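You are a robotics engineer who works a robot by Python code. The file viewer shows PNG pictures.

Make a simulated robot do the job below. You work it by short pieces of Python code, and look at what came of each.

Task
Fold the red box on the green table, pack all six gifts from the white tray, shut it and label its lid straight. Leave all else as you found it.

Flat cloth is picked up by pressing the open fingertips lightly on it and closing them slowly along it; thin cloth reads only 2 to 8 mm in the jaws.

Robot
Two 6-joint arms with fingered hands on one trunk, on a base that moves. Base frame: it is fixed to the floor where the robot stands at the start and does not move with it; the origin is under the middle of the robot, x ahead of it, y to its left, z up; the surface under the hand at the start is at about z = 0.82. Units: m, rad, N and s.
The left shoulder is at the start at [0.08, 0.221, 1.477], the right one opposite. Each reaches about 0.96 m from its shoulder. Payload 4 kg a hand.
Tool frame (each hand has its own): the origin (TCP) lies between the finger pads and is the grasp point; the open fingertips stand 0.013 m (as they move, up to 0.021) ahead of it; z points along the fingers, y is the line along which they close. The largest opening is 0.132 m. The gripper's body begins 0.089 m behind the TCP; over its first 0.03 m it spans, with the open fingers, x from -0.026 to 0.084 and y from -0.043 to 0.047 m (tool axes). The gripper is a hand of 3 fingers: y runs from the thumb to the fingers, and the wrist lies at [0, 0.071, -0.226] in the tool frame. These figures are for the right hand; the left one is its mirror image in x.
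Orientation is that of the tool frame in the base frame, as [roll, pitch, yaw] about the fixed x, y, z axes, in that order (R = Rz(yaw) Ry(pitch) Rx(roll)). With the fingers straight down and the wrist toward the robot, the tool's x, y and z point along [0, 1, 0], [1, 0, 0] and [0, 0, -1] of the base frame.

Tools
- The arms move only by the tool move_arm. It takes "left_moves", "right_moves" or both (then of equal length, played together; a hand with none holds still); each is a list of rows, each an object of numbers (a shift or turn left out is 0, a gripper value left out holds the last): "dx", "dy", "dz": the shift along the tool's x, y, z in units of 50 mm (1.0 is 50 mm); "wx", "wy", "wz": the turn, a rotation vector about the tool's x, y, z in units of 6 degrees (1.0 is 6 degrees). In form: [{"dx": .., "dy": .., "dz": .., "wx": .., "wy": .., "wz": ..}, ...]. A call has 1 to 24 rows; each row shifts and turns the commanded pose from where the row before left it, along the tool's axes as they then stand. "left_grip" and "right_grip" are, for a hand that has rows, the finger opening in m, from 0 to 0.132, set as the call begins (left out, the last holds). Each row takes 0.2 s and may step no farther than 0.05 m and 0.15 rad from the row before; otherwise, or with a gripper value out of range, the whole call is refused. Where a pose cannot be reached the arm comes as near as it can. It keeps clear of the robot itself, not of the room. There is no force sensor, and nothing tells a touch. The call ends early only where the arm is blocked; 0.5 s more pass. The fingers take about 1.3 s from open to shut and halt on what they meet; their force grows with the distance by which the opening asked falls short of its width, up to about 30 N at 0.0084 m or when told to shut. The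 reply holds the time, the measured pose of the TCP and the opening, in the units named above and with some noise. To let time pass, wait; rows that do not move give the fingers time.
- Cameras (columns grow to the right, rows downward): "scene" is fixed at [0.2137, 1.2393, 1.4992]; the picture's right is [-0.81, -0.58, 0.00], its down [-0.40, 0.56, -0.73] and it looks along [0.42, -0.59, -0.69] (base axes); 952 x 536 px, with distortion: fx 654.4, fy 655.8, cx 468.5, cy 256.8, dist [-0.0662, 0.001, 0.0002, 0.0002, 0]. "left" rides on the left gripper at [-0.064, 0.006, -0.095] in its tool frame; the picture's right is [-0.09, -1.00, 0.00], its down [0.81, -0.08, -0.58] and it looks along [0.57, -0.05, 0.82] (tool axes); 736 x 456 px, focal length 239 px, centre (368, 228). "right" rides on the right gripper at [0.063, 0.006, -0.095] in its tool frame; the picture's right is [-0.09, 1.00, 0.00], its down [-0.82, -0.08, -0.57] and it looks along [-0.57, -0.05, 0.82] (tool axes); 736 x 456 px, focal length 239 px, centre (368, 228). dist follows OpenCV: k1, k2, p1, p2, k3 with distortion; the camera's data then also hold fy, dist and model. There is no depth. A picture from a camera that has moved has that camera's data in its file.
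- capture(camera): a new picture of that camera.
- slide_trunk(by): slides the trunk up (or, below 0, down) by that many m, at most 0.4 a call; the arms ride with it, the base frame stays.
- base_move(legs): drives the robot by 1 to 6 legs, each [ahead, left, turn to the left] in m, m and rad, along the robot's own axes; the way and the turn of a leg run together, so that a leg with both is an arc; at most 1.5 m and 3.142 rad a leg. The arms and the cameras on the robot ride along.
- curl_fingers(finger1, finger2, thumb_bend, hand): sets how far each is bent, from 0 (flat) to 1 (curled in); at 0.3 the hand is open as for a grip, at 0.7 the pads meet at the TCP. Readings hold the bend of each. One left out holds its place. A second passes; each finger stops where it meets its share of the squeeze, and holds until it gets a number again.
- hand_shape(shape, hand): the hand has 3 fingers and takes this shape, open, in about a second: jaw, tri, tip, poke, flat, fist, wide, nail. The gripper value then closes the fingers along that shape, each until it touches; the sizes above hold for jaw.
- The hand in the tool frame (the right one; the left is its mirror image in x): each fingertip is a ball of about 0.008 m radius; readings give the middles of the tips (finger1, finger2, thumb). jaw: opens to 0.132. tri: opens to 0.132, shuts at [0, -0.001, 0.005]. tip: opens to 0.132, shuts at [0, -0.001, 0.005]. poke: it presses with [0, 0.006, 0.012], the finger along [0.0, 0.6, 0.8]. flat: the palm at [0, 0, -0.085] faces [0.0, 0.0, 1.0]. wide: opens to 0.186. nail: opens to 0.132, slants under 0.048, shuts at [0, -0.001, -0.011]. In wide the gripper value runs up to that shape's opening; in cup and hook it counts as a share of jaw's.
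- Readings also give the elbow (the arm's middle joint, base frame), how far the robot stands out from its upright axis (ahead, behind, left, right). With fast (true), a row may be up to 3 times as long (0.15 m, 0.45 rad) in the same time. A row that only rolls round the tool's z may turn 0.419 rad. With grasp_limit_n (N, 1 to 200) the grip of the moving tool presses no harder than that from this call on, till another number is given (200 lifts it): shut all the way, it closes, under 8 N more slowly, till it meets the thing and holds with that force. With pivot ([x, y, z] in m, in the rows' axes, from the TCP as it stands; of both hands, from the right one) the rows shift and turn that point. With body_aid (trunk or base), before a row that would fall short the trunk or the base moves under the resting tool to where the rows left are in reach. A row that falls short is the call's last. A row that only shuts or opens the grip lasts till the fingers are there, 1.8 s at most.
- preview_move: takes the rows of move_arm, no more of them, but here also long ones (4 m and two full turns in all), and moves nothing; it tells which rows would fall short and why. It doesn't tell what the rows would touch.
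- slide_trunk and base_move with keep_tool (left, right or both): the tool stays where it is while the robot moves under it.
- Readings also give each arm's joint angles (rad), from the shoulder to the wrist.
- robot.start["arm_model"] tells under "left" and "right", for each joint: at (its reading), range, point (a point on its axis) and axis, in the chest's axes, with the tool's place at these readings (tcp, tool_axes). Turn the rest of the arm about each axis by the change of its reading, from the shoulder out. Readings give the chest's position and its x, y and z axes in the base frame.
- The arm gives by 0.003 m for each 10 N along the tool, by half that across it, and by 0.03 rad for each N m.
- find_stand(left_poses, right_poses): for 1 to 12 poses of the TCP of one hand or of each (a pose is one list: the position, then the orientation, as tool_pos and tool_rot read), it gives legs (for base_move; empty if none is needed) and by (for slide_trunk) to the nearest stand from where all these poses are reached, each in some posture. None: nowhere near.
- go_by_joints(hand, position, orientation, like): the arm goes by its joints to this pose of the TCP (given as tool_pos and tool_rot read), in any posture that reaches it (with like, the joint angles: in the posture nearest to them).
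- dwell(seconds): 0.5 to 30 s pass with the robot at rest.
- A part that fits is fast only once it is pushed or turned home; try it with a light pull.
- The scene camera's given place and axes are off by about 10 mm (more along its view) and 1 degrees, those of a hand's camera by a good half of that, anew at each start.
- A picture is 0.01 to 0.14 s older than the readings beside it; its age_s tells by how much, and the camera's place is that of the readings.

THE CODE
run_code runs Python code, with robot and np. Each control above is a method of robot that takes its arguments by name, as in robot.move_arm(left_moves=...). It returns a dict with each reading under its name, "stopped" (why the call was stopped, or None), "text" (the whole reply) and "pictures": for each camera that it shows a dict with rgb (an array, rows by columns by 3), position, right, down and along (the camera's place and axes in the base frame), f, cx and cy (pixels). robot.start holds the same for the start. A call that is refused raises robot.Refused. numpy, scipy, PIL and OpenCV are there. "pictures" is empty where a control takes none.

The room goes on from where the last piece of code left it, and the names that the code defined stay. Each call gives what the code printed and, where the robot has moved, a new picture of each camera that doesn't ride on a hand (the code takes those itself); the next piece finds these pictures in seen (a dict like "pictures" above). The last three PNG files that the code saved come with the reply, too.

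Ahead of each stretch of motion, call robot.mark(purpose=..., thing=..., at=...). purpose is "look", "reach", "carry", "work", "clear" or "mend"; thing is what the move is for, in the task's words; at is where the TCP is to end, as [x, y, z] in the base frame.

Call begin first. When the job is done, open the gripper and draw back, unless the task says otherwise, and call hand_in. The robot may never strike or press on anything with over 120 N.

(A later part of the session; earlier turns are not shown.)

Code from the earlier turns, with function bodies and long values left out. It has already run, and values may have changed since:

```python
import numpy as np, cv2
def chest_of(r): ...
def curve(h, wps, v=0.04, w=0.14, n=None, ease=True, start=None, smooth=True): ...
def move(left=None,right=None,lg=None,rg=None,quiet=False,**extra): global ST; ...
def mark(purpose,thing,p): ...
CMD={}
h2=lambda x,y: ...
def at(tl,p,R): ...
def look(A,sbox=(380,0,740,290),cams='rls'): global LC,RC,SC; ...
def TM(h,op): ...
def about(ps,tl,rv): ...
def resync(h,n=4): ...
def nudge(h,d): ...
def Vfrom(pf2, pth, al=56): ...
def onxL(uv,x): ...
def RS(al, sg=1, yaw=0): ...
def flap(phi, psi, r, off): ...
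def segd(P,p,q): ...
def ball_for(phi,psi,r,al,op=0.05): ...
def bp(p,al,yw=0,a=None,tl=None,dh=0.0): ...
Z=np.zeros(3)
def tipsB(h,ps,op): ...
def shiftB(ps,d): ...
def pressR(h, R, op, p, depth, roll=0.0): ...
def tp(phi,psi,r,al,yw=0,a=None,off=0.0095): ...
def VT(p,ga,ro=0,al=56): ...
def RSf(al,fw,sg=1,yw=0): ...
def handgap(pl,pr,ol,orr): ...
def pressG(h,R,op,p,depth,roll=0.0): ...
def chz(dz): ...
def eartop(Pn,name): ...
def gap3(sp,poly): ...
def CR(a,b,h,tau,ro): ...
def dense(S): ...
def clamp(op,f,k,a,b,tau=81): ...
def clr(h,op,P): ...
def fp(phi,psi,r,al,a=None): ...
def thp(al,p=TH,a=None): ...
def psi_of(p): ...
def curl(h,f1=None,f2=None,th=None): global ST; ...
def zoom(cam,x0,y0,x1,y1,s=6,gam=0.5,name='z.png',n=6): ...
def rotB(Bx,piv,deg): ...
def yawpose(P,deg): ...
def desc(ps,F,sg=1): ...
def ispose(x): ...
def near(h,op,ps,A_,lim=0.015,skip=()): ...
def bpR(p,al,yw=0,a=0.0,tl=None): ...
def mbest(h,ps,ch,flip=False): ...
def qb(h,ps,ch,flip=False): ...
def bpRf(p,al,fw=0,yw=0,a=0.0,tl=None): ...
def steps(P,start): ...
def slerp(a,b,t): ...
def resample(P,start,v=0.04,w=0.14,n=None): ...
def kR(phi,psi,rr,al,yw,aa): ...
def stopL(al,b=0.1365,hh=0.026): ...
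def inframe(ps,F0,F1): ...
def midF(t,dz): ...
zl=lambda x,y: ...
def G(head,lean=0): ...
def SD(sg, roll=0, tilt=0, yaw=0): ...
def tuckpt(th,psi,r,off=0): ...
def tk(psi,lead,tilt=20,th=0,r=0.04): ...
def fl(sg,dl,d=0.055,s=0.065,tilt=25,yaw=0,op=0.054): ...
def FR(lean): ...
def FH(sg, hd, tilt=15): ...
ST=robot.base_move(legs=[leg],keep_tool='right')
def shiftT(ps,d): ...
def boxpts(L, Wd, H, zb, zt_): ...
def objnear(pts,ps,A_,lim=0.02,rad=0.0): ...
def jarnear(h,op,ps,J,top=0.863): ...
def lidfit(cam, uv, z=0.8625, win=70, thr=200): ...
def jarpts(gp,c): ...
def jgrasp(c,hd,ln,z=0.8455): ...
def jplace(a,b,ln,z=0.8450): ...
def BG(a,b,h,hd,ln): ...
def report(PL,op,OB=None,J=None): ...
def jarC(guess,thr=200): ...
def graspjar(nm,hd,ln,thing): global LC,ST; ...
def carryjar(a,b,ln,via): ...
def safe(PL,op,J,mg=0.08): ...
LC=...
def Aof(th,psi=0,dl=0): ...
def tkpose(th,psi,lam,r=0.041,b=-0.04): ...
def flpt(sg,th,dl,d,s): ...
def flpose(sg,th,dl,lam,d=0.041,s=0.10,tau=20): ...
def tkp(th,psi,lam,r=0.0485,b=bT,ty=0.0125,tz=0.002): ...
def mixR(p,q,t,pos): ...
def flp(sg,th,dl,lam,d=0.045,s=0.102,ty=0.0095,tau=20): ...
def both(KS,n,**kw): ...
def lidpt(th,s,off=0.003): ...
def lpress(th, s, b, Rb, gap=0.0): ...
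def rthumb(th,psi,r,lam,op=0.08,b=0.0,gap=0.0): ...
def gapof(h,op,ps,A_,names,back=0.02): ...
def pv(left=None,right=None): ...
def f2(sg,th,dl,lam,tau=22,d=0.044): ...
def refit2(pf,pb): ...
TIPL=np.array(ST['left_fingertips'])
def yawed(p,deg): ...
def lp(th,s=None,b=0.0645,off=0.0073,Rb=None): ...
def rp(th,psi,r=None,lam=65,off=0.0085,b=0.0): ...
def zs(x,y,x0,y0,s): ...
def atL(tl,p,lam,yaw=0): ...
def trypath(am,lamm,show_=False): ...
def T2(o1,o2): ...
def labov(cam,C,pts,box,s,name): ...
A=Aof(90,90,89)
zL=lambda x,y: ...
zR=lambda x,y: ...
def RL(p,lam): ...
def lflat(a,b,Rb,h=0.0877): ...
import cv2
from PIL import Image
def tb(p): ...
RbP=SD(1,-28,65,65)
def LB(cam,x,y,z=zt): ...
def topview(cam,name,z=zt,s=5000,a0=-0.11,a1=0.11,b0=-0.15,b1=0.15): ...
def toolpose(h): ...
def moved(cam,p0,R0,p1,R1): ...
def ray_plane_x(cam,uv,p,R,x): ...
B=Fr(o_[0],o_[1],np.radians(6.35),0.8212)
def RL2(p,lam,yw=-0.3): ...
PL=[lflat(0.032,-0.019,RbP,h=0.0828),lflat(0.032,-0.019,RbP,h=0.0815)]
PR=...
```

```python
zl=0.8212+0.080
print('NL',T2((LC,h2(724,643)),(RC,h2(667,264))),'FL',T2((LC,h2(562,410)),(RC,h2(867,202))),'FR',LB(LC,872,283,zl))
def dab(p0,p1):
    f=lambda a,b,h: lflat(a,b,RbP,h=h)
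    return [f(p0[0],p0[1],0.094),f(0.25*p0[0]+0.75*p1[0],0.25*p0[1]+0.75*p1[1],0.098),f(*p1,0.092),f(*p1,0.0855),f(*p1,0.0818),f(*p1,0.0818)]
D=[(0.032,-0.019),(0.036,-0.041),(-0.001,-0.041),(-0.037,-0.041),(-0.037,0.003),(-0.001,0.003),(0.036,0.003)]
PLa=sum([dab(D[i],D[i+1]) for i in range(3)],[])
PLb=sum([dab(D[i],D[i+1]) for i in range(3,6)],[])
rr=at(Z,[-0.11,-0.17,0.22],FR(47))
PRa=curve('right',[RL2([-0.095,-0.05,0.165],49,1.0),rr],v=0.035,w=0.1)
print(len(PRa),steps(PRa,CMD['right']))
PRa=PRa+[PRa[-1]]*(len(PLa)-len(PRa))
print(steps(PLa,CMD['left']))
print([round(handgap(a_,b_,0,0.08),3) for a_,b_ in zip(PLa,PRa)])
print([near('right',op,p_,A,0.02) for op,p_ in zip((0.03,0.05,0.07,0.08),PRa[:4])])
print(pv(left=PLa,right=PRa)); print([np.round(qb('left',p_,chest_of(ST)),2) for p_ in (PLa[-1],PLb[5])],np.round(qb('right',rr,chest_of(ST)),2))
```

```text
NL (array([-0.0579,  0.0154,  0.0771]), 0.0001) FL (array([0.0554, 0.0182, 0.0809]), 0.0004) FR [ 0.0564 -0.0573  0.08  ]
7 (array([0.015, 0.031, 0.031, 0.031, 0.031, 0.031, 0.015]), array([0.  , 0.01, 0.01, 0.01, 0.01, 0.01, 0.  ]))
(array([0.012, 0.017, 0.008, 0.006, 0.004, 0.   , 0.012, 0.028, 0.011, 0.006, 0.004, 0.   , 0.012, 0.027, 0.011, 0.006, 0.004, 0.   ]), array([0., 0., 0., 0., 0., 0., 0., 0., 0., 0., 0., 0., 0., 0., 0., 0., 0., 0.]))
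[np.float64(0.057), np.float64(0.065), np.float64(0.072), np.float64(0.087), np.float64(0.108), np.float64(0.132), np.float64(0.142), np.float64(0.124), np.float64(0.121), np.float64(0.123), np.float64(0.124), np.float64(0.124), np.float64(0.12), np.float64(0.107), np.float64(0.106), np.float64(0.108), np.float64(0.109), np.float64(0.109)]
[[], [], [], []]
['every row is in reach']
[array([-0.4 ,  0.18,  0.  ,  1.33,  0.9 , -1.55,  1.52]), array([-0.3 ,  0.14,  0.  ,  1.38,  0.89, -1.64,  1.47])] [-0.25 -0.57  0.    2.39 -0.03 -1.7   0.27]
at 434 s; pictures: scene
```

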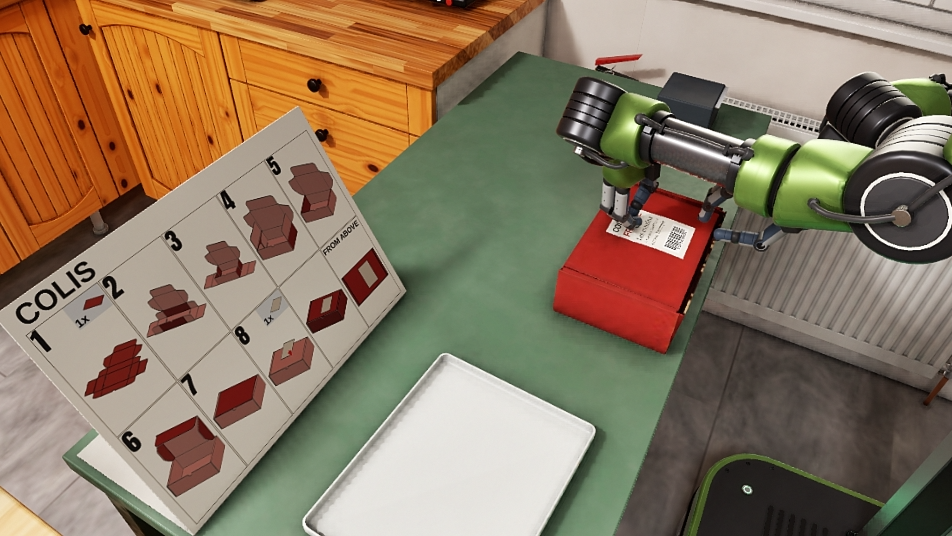

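```python
from scipy.spatial.transform import Rotation as Rot
def lp2(a,b,h,tl=1.5):
    p,R=lflat(a,b,RbP,h=h+(min(0,a-0.032))*0.033*(1 if h<0.09 else 0.5))
    c=p+R@TIPL[:2].mean(0)
    dR=Rot.from_rotvec(B.R[:,1]*np.radians(-tl)).as_matrix()
    return (c+dR@(p-c),dR@R)
def dab(p0,p1):
    return [lp2(p0[0],p0[1],0.095),lp2(0.25*p0[0]+0.75*p1[0],0.25*p0[1]+0.75*p1[1],0.099),lp2(*p1,0.092),lp2(*p1,0.0855),lp2(*p1,0.0818),lp2(*p1,0.0818)]
PLa=sum([dab(D[i],D[i+1]) for i in range(3)],[])
PLb=sum([dab(D[i],D[i+1]) for i in range(3,6)],[])
print(np.round(B.l(PLa[-1][0]+TIPL@PLa[-1][1].T),4))
print(pv(left=PLa,right=PRa))
mark('work','label',PLa[-1][0])
move(left=PLa,right=PRa,rg=0.08)
look(None,(480,0,860,380),'l')
o=topview(LC,'tv.png',z=zl)
zoom('scene',540,160,760,370,6,0.9,'z3.png')
```

```text
[[-0.0256 -0.0455  0.0798]
 [-0.0487 -0.0384  0.0795]
 [-0.0367 -0.0391  0.0822]]
['every row is in reach']
left tcp [-0.0363 -0.0388  0.0855] err [-0.3  1.5  3.1] [-0.3 -0.4  0.3] open 0.0 wide q [-0.41  0.14  1.38  0.89 -1.53  1.52]
   tips [[-0.0258, -0.0461, 0.0849], [-0.0485, -0.0378, 0.0843], [-0.0359, -0.039, 0.0871]]
right tcp [-0.1096 -0.1692  0.2219] err [0.4 0.8 1.9] [ 0.  -0.   0.4] open 0.0799 wide q [-0.24 -0.59  2.4  -0.03 -1.7   0.26]
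   tips [[-0.0734, -0.157, 0.2523], [-0.0737, -0.1809, 0.2539], [-0.1395, -0.1693, 0.1838]]
t 437.9 stopped None chest z 1.5362
at 438 s; pictures: scene, l.png, tv.png, z3.png
```

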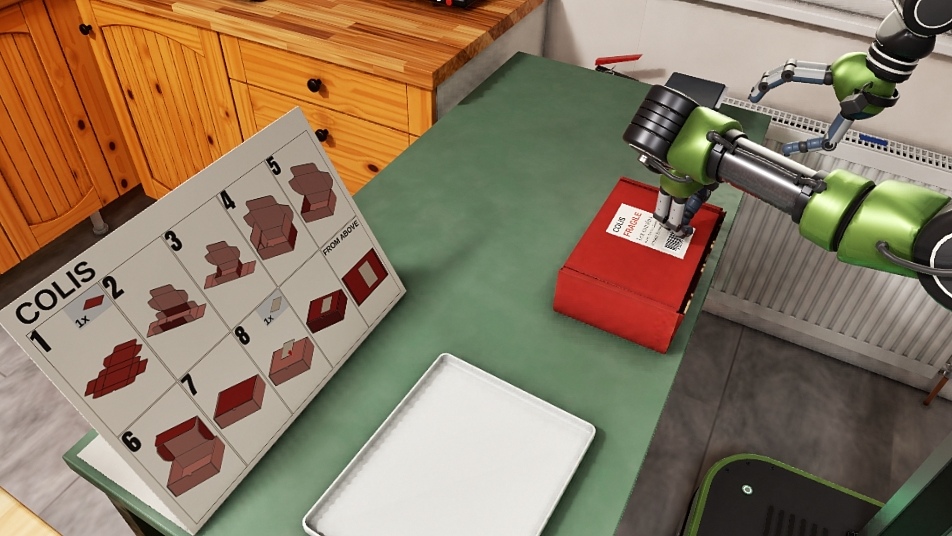

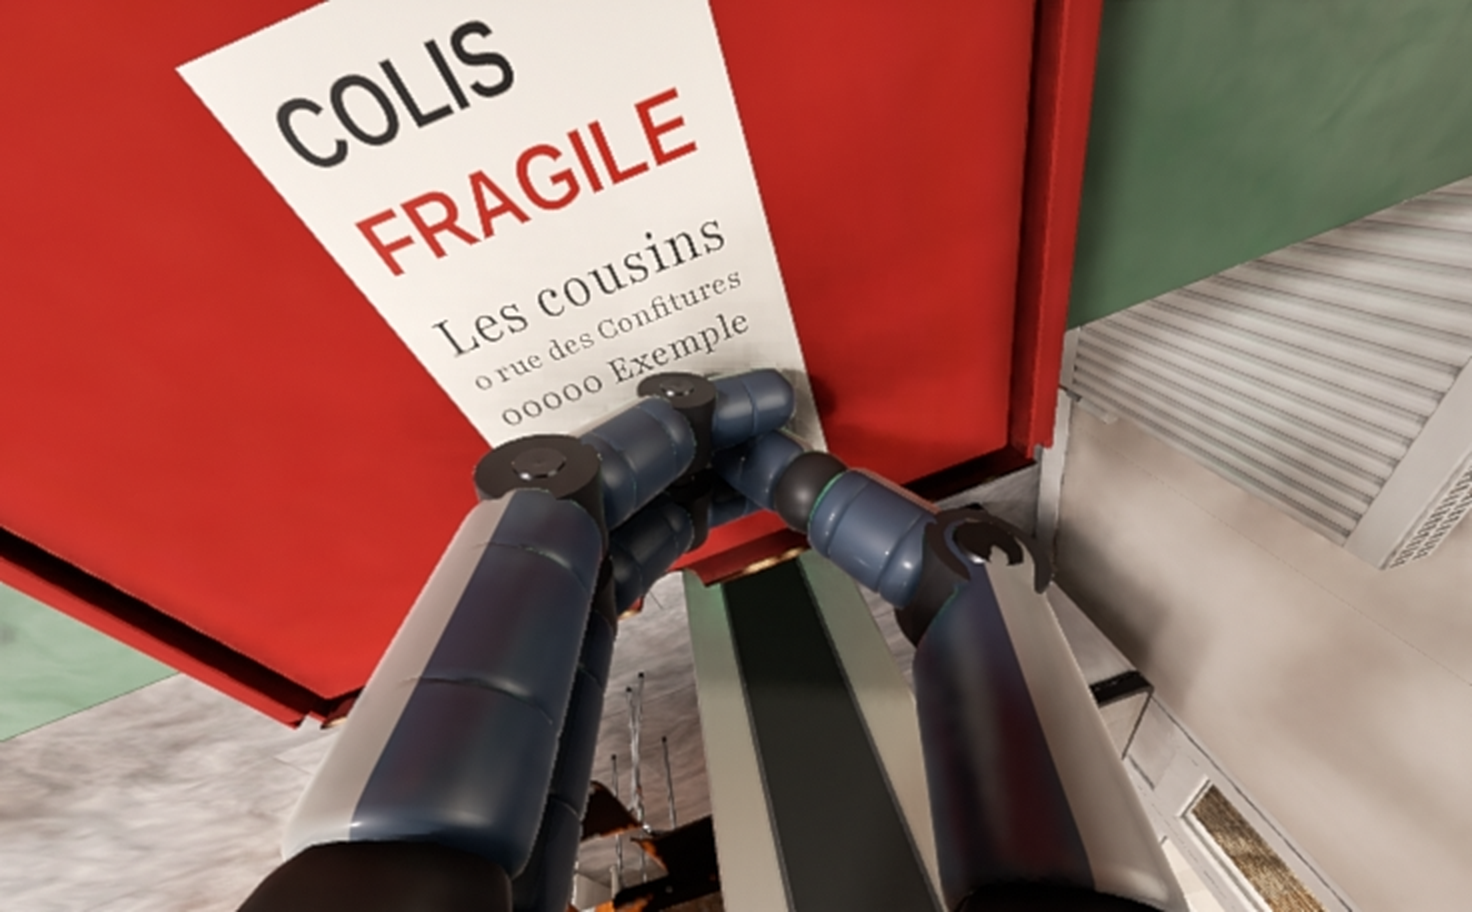

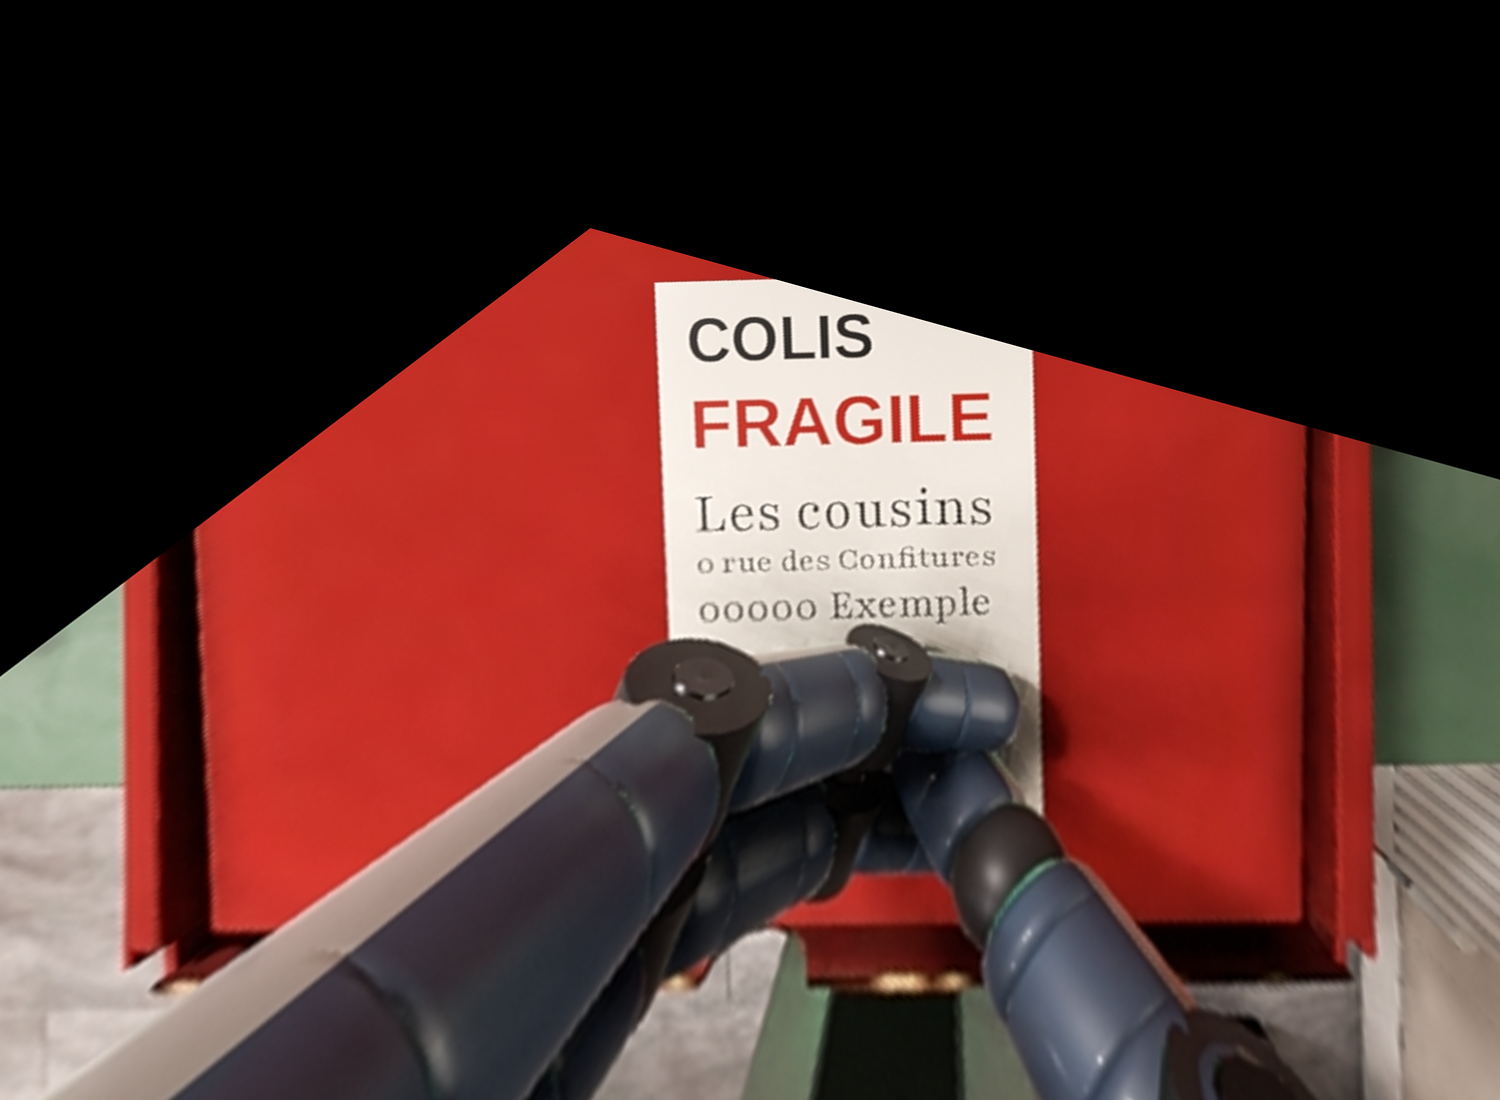

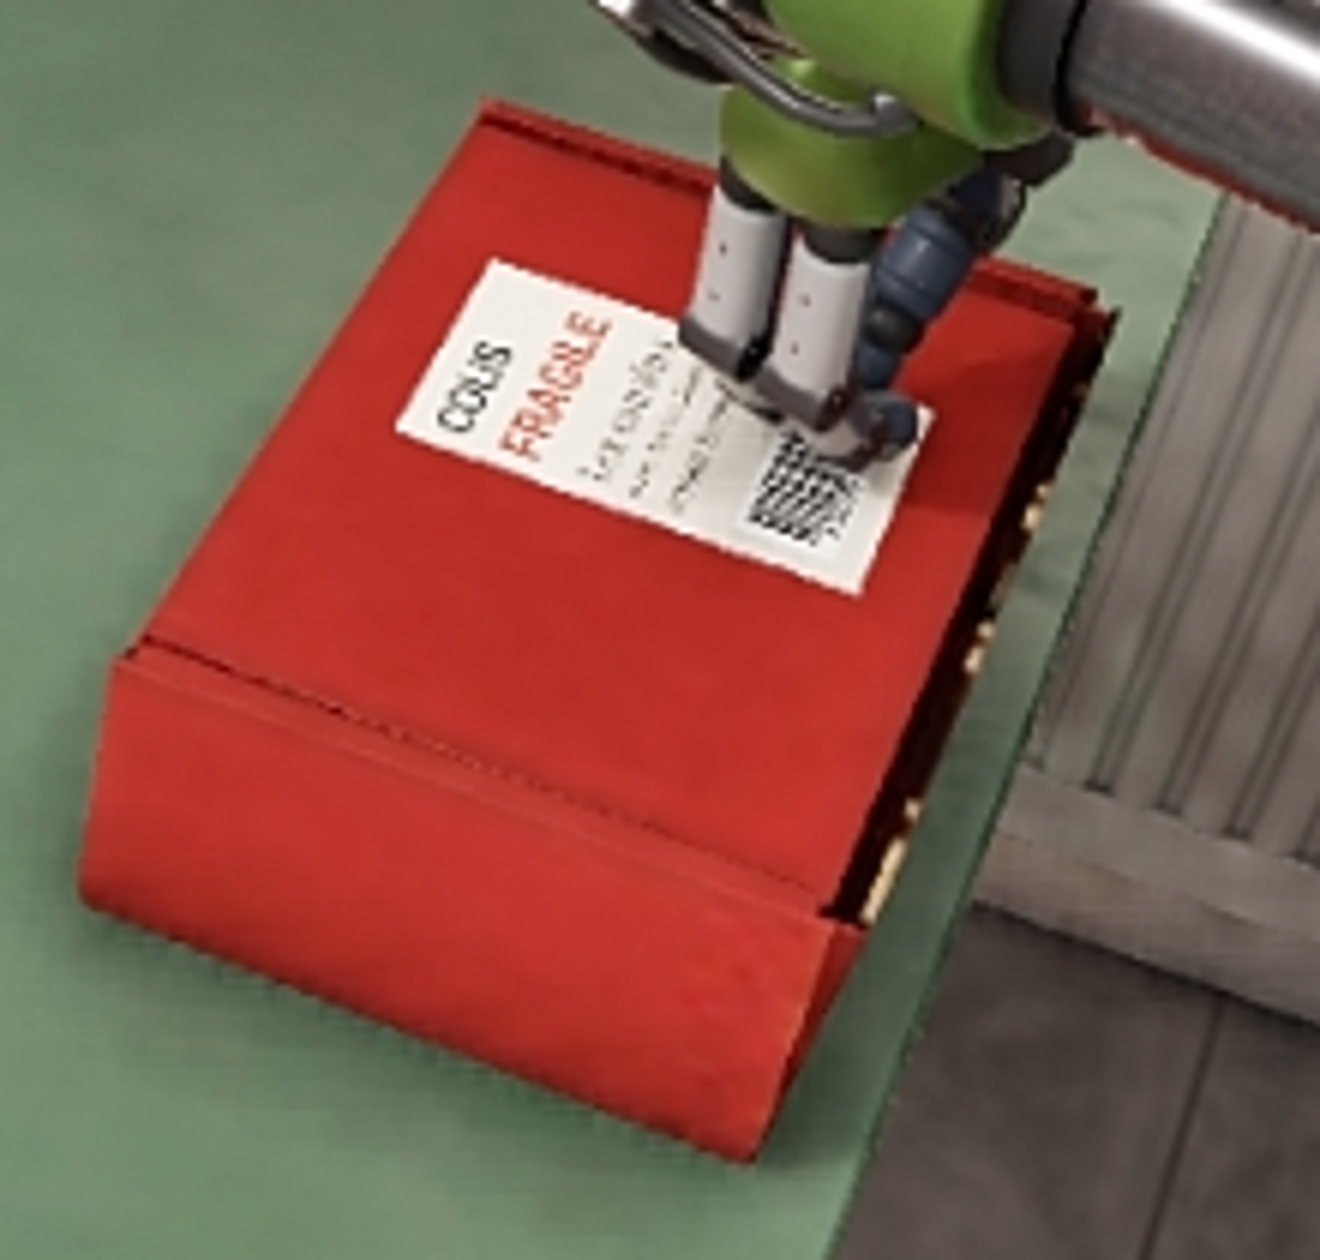

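```python
PLb2=PLb+[lp2(0.036,0.003,0.095),lp2(0.035,0.008,0.112),lp2(0.032,0.020,0.132)]
print(len(PLb2),pv(left=PLb2))
mark('work','label',PLb[-1][0])
move(left=PLb2)
look(None,(480,0,860,380),'l')
o=topview(LC,'tv.png',z=zl)
zoom('scene',540,160,760,370,6,0.9,'z3.png')
```

```text
21 ['every row is in reach']
left tcp [0.0324 0.0209 0.1361] err [-0.6  0.1  1.3] [-0.1 -0.3  0.3] open 0.0 wide q [-0.24  0.27  1.36  0.89 -1.73  1.49]
   tips [[0.0429, 0.0136, 0.1354], [0.0202, 0.0218, 0.1349], [0.0328, 0.0206, 0.1377]]
right tcp [-0.1083 -0.169   0.2215] err [1.7 1.  1.5] [-0.1  0.   0.4] open 0.0799 wide q [-0.24 -0.59  2.4  -0.03 -1.7   0.26]
   tips [[-0.0721, -0.1568, 0.2519], [-0.0725, -0.1807, 0.2535], [-0.1383, -0.1691, 0.1834]]
t 442.7 stopped None chest z 1.535
at 443 s; pictures: scene, l.png, tv.png, z3.png
```

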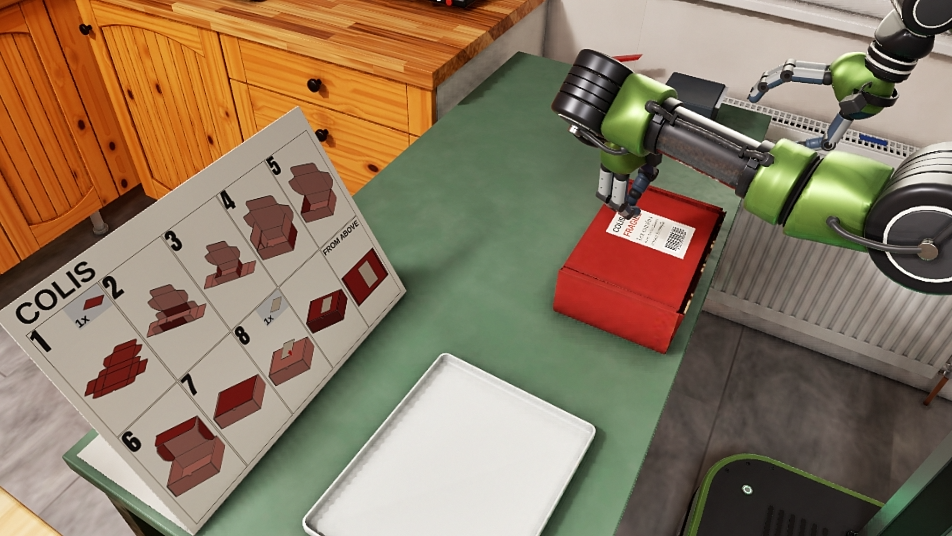

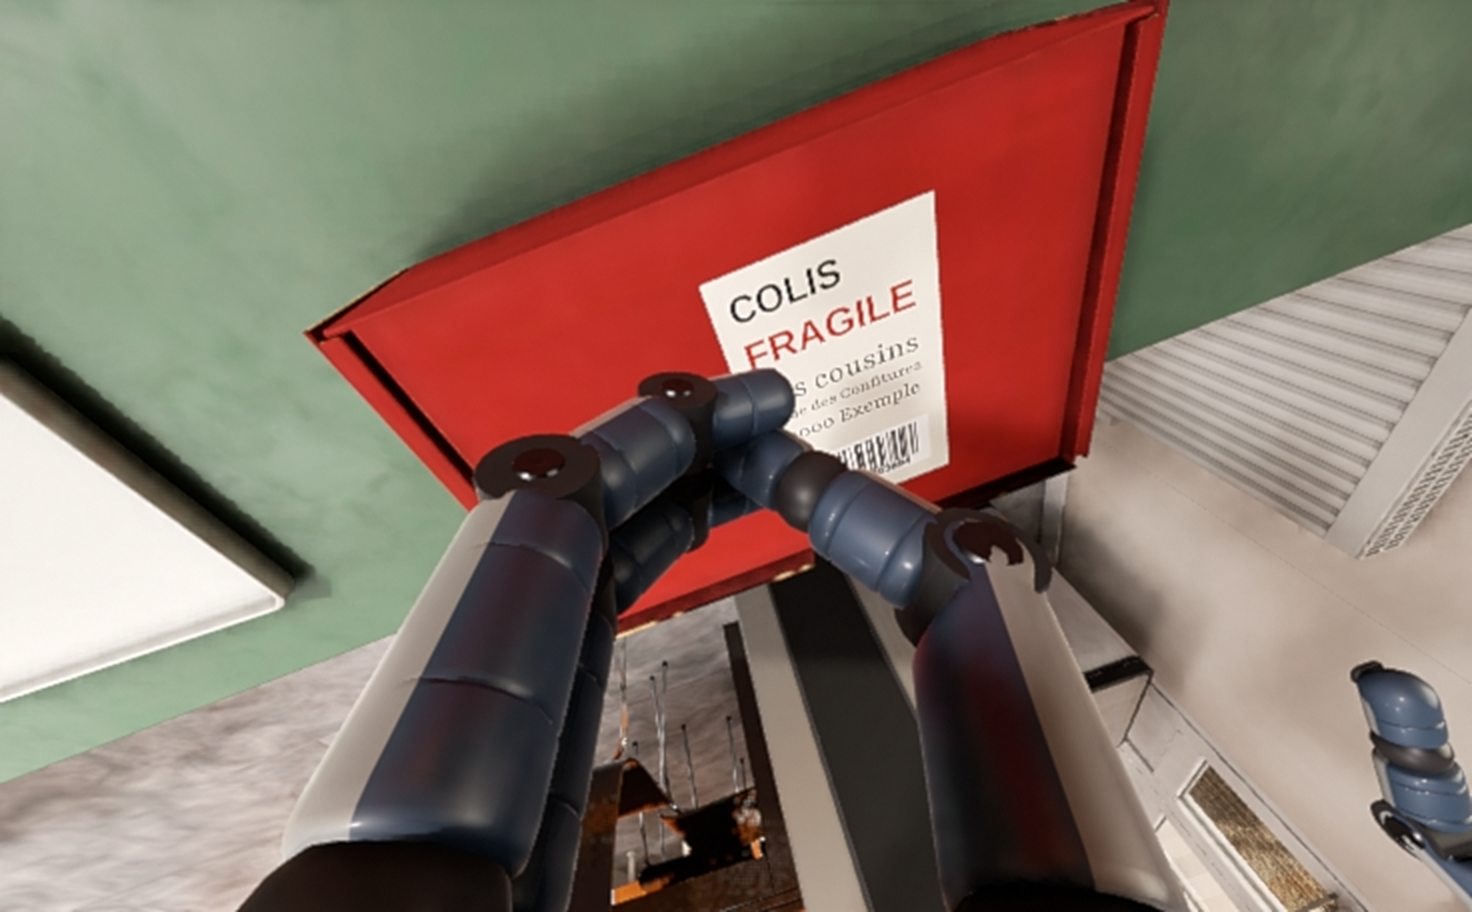

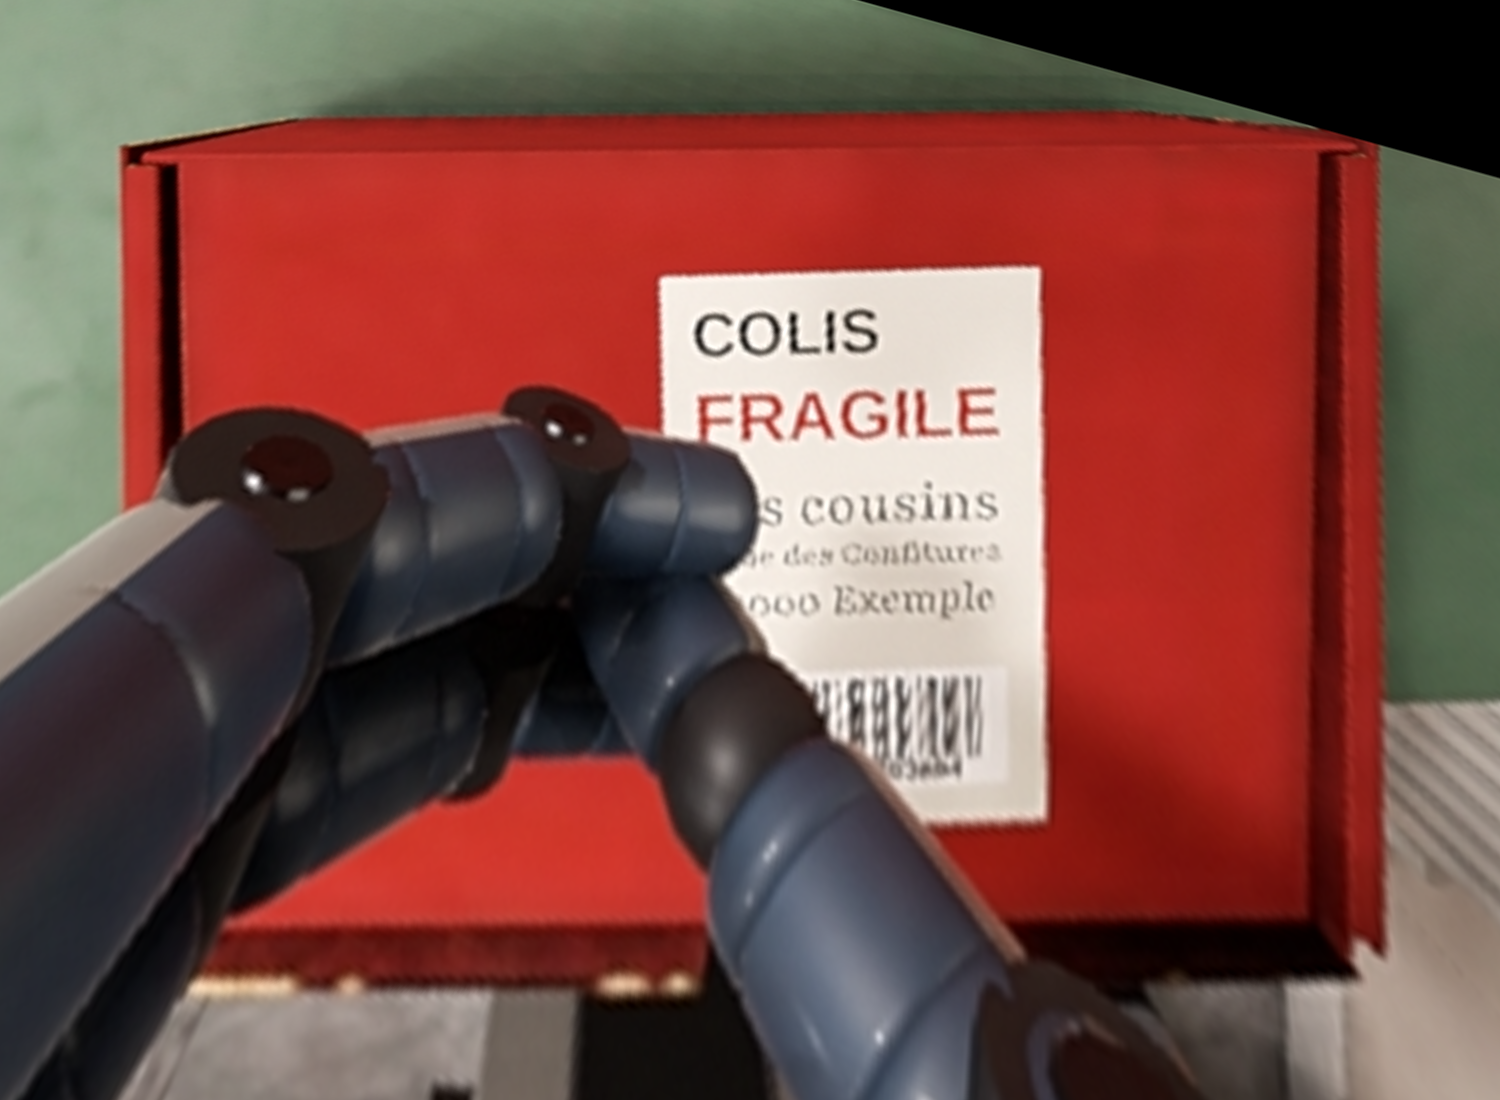

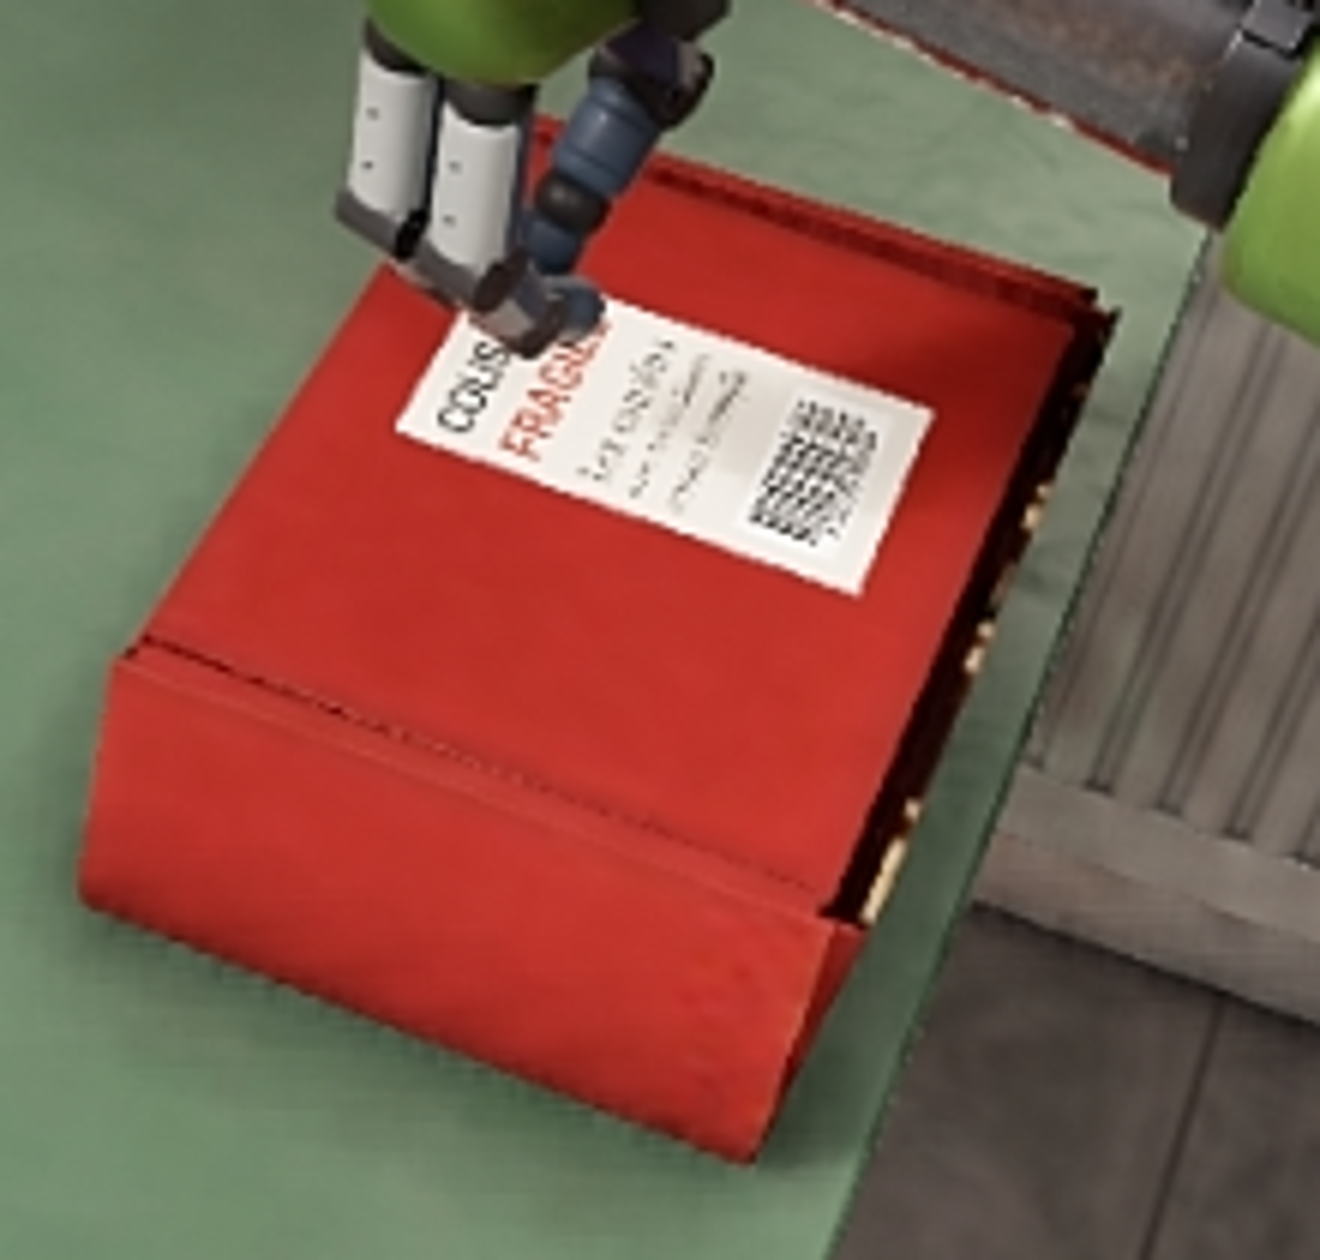

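```python
lr=at(Z,[-0.03,0.15,0.235],SD(1,-28,55,58))
PL=curve('left',[lr],v=0.04,w=0.1)
print(len(PL),pv(left=PL),np.round(qb('left',lr,chest_of(ST)),2),[near('left',0.08,p_,A,0.03) for p_ in PL[:2]])
mark('clear','red box',lr[0])
move(left=PL,lg=0.08)
look(None,(480,0,860,380),'l')
o=topview(LC,'tv.png',z=zl)
zoom('scene',540,160,760,370,6,0.9,'z3.png')
```

```text
6 ['left hand would fall short: row 5, 6 (row 5: joint 5 at its end (1 is at the shoulder); short by 0.035 m and 0.035 rad; no clear posture reaches the last pose from here; it does with the base 0.071 m ahead and 0.071 to the left; it does with the tool turned by [0.105, -0.227, 0.087] rad about the base axes; with body_aid the robot looks for a place from which the rows are in reach)'] [ 0.1   0.07  0.    1.87  1.08 -2.15  1.43] [[], []]
left tcp [-0.0081  0.1092  0.2034] err [ 21.9 -40.8 -31.6] [1.9 1.7 1.7] open 0.0797 wide q [-0.02  0.1   1.75  1.   -2.    1.44]
   tips [[0.024, 0.1442, 0.1897], [0.0018, 0.1543, 0.1853], [-0.0295, 0.0653, 0.2107]]
right tcp [-0.1088 -0.1687  0.2217] err [1.2 1.3 1.7] [-0.1  0.   0.4] open 0.0799 wide q [-0.24 -0.59  2.4  -0.03 -1.7   0.26]
   tips [[-0.0726, -0.1566, 0.2521], [-0.073, -0.1805, 0.2537], [-0.1388, -0.1689, 0.1836]]
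t 443.9 stopped None chest z 1.534
at 444 s; pictures: scene, l.png, tv.png, z3.png
```

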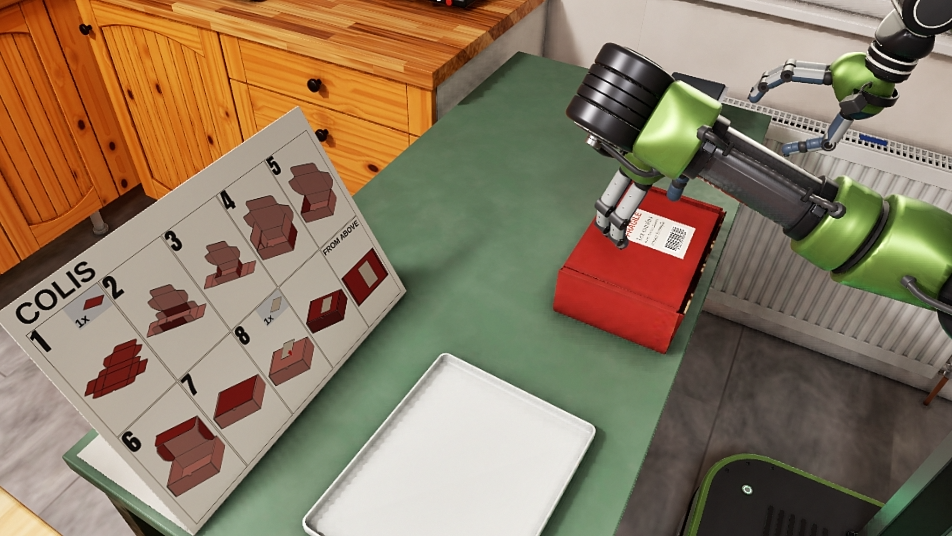

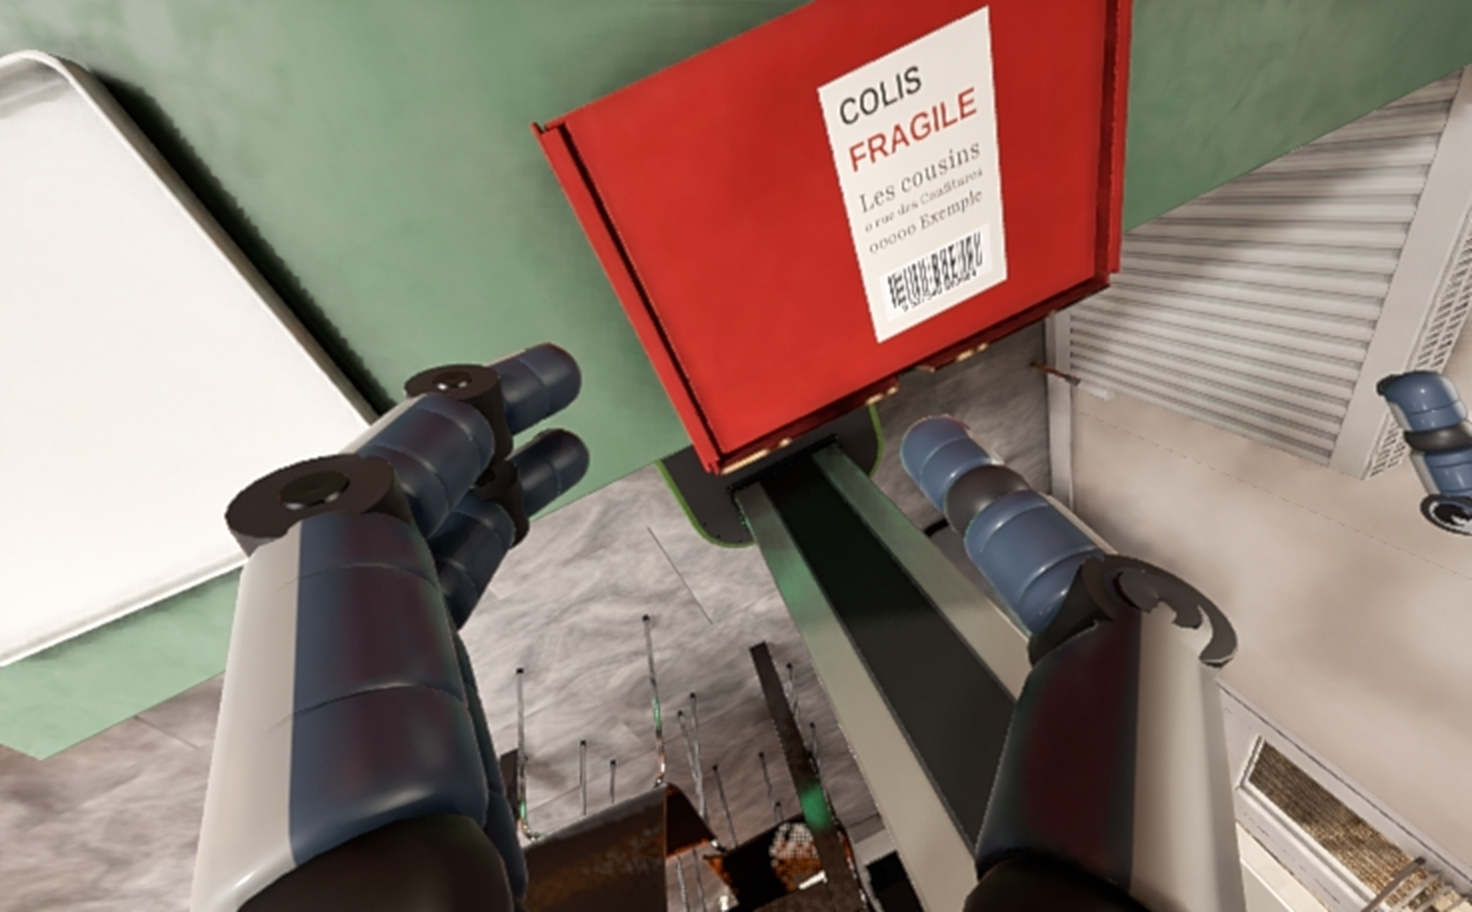

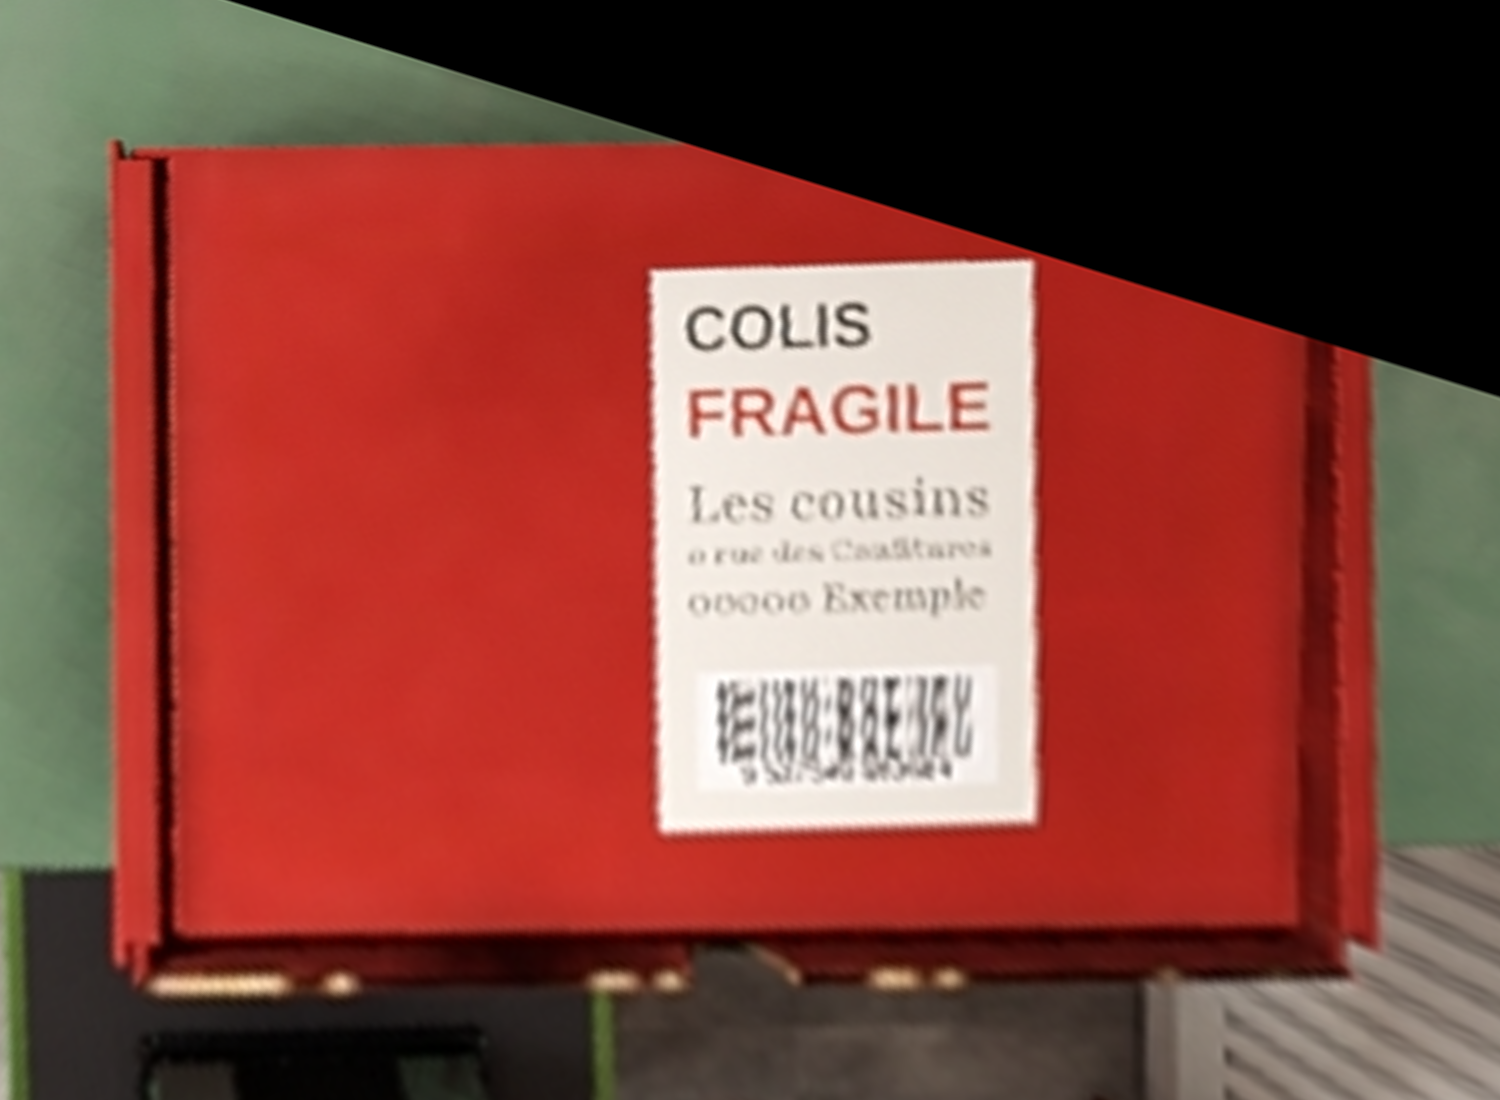

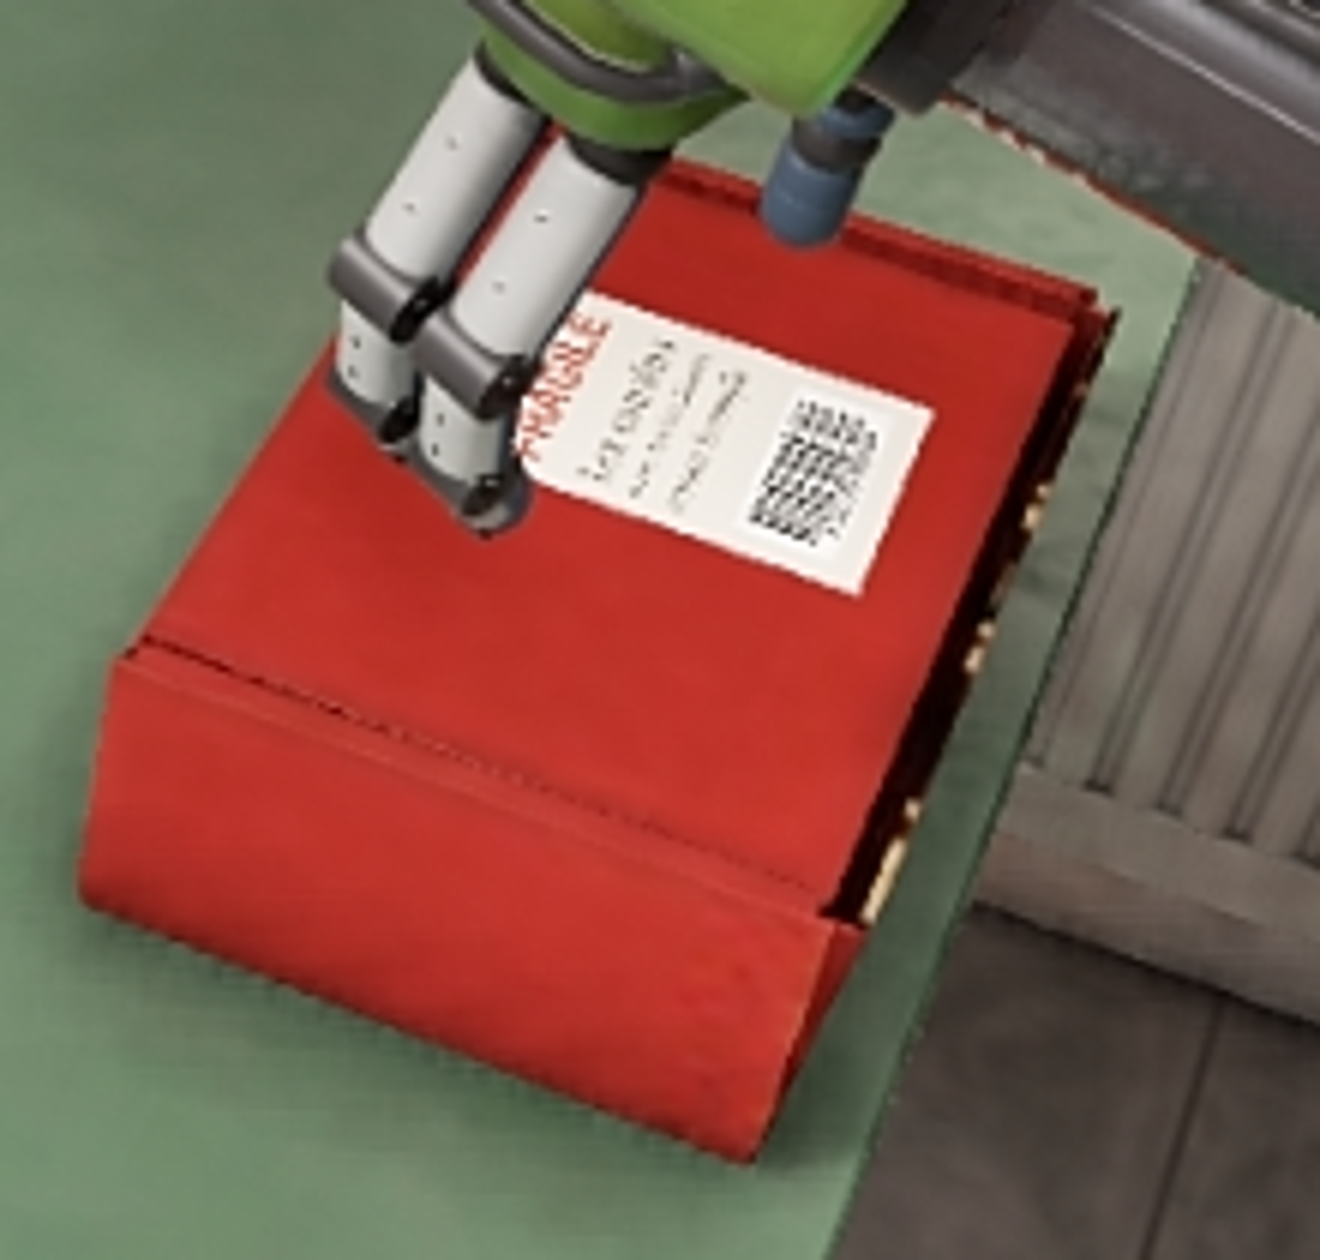

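```python
before=np.asarray(SC['rgb']).astype(float)
r=robot.dwell(seconds=2.0); print(r['clock'],r['left_opening'],r['right_opening'],r['stopped'])
look(None,(480,0,860,380),'')
after=np.asarray(SC['rgb']).astype(float)
print('box region change',np.abs(cv2.GaussianBlur(after-before,(0,0),1))[170:360,545:735].max())
s0=np.asarray(robot.start['pictures']['scene']['rgb']).astype(np.uint8)
Image.fromarray(np.vstack([s0,after.astype(np.uint8)])).resize((1428,1608),Image.LANCZOS).save('cmp.png')
Image.fromarray((0.5*s0+0.5*after).astype(np.uint8)).resize((1904,1072),Image.LANCZOS).save('blend.png')
o=topview(LC,'tv.png',z=zl)
```

```text
445.9 0.08 0.0799 None
box region change 62.94517179337886
at 446 s; pictures: scene, cmp.png, blend.png, tv.png
```

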